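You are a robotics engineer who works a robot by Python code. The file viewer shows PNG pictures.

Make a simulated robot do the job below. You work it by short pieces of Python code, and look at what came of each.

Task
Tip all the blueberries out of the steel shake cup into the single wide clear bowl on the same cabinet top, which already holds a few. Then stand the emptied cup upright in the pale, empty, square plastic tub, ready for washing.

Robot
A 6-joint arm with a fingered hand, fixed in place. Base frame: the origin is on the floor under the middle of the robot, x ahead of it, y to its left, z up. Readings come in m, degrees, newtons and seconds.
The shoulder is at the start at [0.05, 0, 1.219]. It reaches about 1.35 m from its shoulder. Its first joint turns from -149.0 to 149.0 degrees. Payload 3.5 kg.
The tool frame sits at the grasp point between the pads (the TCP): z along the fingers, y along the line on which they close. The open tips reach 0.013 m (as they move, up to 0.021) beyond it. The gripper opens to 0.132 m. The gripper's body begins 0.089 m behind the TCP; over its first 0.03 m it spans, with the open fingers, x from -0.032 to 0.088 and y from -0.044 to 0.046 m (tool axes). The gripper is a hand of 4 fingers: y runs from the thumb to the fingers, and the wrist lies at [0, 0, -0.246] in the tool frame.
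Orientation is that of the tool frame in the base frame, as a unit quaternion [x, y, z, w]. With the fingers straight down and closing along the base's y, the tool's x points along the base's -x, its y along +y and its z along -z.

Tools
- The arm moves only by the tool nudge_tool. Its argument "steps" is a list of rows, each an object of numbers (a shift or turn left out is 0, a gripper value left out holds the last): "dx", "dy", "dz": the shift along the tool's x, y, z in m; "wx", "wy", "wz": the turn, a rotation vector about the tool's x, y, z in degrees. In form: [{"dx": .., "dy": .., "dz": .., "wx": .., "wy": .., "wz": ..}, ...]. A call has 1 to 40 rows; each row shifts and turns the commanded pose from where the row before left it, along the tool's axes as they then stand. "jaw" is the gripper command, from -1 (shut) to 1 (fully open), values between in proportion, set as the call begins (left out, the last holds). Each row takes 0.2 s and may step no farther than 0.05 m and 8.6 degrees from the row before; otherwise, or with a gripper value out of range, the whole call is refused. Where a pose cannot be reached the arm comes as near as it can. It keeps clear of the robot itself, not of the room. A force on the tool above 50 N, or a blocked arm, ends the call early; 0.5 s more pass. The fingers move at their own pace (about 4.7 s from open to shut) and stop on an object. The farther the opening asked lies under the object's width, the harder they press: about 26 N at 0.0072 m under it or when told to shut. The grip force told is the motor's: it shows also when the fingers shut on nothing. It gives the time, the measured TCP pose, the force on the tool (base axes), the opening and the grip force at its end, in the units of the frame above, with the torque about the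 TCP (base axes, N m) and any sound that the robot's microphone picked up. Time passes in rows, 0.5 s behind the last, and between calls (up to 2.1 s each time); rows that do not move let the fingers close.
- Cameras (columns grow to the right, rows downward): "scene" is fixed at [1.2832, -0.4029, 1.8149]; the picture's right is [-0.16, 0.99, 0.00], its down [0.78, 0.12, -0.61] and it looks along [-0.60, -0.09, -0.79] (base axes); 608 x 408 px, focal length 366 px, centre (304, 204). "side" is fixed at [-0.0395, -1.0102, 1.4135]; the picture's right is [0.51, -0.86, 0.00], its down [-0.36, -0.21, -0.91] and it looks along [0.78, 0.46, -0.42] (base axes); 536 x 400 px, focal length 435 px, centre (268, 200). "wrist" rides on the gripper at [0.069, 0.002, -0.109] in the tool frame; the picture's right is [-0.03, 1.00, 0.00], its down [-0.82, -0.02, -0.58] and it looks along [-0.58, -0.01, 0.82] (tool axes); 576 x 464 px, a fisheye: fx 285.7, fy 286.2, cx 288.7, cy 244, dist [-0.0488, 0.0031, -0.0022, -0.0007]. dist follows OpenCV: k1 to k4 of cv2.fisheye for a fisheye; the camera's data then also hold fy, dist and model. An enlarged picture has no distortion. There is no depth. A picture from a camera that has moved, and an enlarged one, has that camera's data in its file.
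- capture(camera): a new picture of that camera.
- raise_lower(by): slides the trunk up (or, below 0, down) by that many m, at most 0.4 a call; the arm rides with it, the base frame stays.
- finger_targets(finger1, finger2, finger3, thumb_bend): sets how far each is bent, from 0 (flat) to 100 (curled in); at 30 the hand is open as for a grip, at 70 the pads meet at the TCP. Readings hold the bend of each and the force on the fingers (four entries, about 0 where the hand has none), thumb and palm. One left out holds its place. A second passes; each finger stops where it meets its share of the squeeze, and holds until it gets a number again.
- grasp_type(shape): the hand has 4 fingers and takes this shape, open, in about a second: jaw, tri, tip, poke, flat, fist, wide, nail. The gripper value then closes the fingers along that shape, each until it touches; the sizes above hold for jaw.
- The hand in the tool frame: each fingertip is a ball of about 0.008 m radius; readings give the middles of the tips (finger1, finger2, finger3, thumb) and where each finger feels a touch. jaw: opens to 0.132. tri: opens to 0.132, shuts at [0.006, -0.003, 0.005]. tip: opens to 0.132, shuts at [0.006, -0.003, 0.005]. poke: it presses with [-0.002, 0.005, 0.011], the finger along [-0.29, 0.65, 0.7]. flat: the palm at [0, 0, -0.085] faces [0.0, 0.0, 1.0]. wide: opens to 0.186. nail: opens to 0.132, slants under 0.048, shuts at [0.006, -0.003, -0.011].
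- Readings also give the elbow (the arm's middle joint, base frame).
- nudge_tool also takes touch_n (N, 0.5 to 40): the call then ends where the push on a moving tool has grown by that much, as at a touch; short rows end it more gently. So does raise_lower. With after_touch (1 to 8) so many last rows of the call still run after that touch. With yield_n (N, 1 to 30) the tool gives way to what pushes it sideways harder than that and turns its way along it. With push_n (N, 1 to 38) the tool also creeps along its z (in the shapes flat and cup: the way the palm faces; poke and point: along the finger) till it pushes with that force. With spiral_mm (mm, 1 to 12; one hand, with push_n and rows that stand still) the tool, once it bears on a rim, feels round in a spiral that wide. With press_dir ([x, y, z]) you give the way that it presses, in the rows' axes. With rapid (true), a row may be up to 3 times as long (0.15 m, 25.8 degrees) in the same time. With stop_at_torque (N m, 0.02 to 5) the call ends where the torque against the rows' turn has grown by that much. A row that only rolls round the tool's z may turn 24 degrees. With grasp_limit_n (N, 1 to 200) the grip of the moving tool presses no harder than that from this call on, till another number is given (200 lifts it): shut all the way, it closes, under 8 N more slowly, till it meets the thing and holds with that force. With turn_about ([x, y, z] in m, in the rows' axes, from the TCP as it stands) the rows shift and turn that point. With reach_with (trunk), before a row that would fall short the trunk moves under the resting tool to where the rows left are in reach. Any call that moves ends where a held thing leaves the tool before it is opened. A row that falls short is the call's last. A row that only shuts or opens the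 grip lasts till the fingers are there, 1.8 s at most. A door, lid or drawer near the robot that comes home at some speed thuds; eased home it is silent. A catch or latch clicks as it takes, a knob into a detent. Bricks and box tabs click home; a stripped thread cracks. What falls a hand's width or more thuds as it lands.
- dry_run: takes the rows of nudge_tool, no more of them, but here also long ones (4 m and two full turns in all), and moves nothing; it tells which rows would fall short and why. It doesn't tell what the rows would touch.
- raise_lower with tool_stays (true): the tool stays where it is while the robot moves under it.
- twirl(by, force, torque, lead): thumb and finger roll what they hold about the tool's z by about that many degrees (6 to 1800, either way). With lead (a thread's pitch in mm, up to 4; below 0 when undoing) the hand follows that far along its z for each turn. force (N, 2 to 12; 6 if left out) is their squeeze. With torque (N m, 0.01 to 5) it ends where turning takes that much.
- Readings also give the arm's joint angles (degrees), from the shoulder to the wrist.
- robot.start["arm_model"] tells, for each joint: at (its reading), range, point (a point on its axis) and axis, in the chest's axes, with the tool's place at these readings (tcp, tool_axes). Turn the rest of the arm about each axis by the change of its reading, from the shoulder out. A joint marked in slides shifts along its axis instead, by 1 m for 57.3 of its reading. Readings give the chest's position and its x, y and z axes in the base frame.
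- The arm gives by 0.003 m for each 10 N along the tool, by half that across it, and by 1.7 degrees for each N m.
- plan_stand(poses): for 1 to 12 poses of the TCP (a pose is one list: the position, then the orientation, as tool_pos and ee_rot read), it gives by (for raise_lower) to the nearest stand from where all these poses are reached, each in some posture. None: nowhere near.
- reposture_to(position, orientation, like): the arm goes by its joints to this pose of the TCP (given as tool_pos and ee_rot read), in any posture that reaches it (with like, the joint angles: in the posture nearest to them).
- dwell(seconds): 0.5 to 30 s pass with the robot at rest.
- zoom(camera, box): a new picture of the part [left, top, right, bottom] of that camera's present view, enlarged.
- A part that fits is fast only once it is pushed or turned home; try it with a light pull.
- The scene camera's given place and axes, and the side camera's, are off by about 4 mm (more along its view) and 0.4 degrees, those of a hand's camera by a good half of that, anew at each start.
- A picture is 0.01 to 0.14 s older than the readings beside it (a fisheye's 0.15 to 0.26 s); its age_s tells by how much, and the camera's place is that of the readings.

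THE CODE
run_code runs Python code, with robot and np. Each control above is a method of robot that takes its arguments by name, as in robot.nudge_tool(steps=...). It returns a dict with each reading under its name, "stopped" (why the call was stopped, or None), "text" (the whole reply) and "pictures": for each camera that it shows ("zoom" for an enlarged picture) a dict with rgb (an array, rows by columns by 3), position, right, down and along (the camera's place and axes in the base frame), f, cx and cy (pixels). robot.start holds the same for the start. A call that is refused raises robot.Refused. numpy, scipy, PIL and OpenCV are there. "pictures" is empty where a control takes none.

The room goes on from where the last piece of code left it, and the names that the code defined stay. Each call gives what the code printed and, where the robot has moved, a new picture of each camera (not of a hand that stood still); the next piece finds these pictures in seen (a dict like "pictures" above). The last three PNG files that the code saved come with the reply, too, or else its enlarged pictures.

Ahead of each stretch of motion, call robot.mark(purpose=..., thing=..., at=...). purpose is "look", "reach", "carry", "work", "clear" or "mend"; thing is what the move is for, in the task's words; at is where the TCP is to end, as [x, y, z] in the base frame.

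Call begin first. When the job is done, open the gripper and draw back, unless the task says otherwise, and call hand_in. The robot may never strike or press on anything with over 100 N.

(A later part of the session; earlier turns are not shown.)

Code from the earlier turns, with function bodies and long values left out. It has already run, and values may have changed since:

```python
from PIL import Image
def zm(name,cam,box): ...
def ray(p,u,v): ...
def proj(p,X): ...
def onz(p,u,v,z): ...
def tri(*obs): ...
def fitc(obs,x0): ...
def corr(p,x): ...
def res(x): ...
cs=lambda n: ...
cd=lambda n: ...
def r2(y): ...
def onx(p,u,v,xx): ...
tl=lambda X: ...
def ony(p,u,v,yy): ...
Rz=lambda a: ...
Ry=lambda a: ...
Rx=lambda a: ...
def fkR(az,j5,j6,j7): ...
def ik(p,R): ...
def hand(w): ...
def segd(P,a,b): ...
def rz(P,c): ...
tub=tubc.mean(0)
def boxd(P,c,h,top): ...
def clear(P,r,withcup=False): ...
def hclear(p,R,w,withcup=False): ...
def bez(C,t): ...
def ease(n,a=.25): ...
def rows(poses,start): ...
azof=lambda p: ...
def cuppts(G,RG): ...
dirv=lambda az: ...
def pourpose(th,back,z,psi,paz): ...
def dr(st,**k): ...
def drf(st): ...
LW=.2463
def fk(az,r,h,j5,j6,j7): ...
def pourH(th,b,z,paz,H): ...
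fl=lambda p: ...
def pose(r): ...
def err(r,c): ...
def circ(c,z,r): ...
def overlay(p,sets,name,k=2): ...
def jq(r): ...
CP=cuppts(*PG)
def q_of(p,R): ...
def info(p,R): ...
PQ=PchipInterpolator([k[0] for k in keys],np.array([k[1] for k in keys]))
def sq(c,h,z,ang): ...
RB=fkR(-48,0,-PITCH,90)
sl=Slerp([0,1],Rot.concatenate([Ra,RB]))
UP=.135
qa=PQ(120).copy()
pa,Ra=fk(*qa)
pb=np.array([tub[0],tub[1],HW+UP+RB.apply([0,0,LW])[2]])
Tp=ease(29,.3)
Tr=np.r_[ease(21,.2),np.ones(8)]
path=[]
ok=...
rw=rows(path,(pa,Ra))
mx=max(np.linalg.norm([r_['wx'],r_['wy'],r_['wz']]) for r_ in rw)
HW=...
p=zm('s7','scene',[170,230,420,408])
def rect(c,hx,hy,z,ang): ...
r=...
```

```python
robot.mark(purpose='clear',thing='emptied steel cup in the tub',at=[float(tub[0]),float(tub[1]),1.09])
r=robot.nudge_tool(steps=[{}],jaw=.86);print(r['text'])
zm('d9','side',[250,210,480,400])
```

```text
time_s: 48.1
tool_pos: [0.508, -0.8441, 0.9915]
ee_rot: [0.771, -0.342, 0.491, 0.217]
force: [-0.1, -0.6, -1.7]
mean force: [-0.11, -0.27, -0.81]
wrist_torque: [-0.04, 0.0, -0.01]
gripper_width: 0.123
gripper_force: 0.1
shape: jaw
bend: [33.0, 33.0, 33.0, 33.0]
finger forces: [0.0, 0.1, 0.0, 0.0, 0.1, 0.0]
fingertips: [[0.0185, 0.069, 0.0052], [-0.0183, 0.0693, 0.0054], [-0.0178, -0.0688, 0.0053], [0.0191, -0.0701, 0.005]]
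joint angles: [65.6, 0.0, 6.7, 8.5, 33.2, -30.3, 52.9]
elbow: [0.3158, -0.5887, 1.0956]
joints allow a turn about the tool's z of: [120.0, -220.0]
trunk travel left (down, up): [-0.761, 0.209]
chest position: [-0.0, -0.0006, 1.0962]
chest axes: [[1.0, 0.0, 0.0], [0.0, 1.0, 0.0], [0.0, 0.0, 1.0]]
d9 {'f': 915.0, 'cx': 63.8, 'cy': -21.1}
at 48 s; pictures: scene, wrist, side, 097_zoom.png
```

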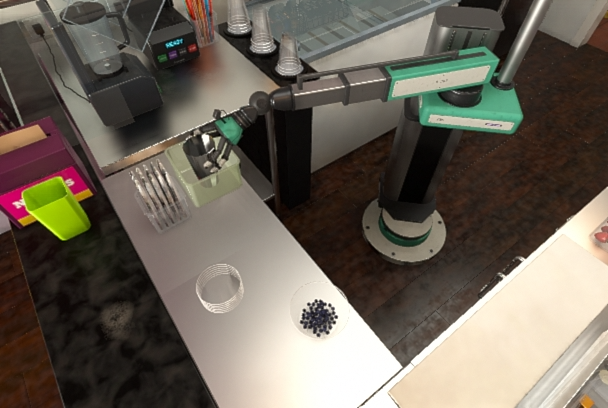

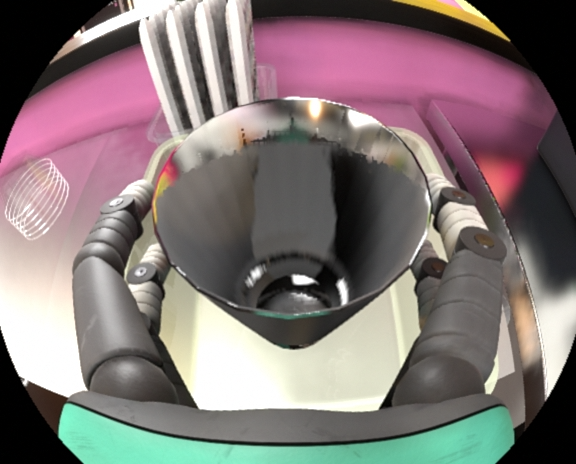

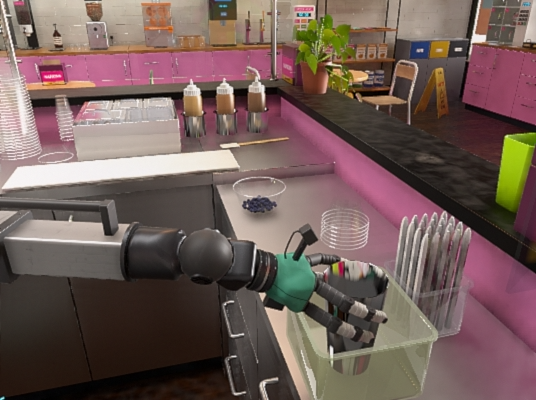

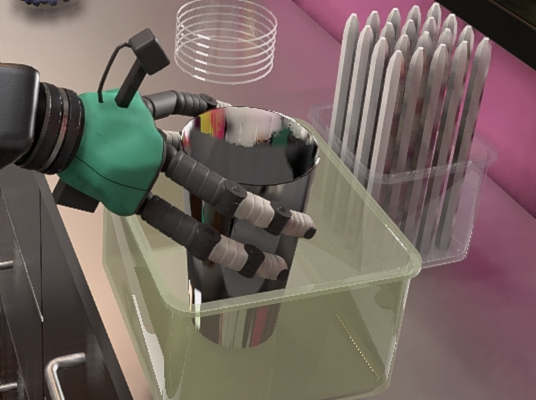

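```python
p,R=pose(r);p1=p+[0,0,.10];p2=p1-.15*dirv(-56)
robot.mark(purpose='clear',thing='emptied steel cup in the tub',at=fl(p2))
r=robot.raise_lower(by=.10);print(r['stopped'],r['tool_pos'],r['force'])
zm('w10','wrist',[205,200,385,380])
rw=rows([(p1+(p2-p1)*t,R) for t in ease(8,.35)],(p1,R));d=dr(rw);print(d)
if d.startswith('every') and r['stopped'] is None:
    r=robot.nudge_tool(steps=rw,jaw=1);print(r['text'])
zm('d10','side',[220,160,490,400]);zm('s10','scene',[110,110,370,350])
```

```text
None [0.5076, -0.8447, 1.0932] [0.6, 0.1, -0.9]
w10 {'f': 796.1, 'cx': 265.9, 'cy': 133.8}
every row is in reach
time_s: 51.5
tool_pos: [0.4239, -0.7214, 1.0917]
ee_rot: [0.769, -0.343, 0.493, 0.219]
force: [0.0, 0.2, -0.1]
wrist_torque: [-0.01, 0.03, 0.01]
gripper_width: 0.1311
gripper_force: 0.1
shape: jaw
bend: [29.0, 30.0, 30.0, 31.0]
finger forces: [0.0, 0.0, 0.0, 0.0, 0.0, 0.0]
fingertips: [[0.0181, 0.074, 0.0045], [-0.0181, 0.0736, 0.0052], [-0.0178, -0.0745, 0.005], [0.0189, -0.0742, 0.0051]]
joint angles: [67.9, 0.0, 2.5, 4.3, 36.7, -31.5, 48.9]
elbow: [0.2368, -0.4618, 1.1955]
joints allow a turn about the tool's z of: [120.0, -220.0]
trunk travel left (down, up): [-0.861, 0.109]
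chest position: [0.001, -0.0001, 1.1951]
chest axes: [[1.0, 0.0, 0.0001], [0.0, 1.0, -0.0001], [-0.0001, 0.0001, 1.0]]
d10 {'f': 724.3, 'cx': 123.0, 'cy': 66.7}
s10 {'f': 623.0, 'cx': 412.8, 'cy': 159.8}
at 52 s; pictures: scene, wrist, side, 100_zoom.png, 103_zoom.png, 104_zoom.png
```

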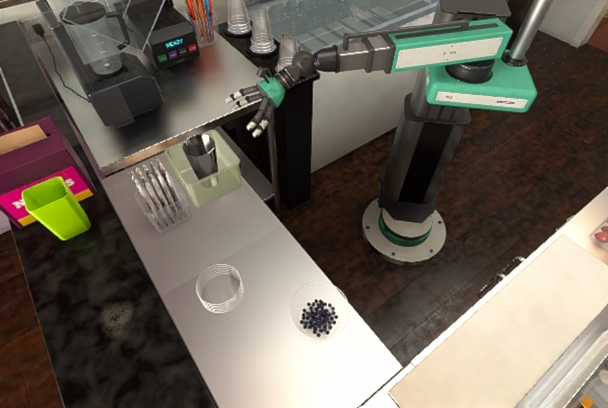

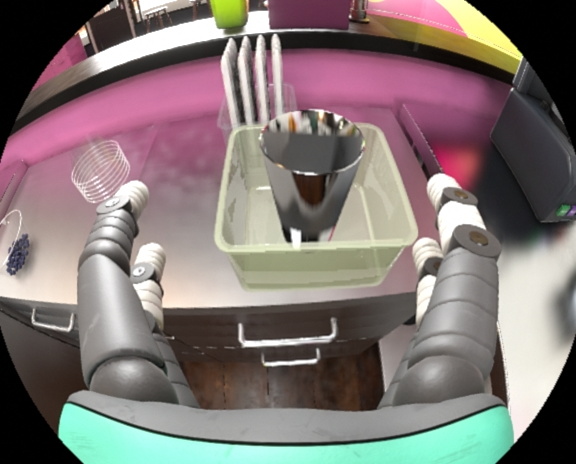

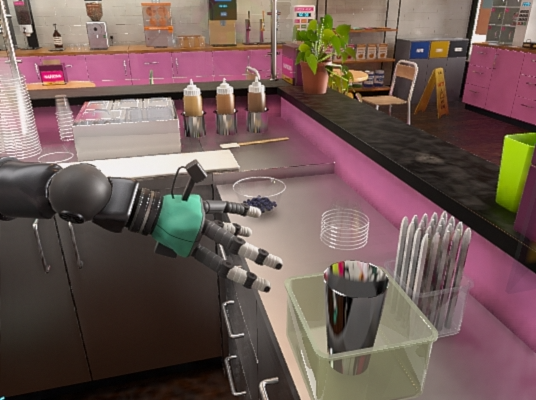

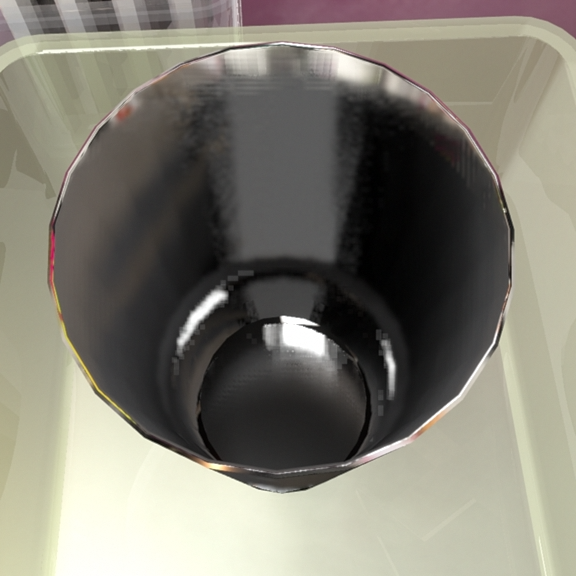

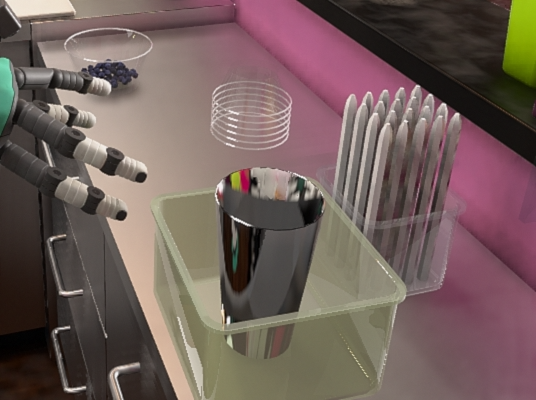

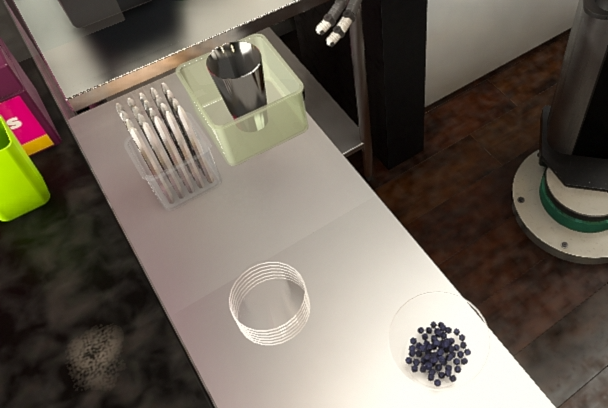

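Request:
hand_in()

```text
Handed in.
```

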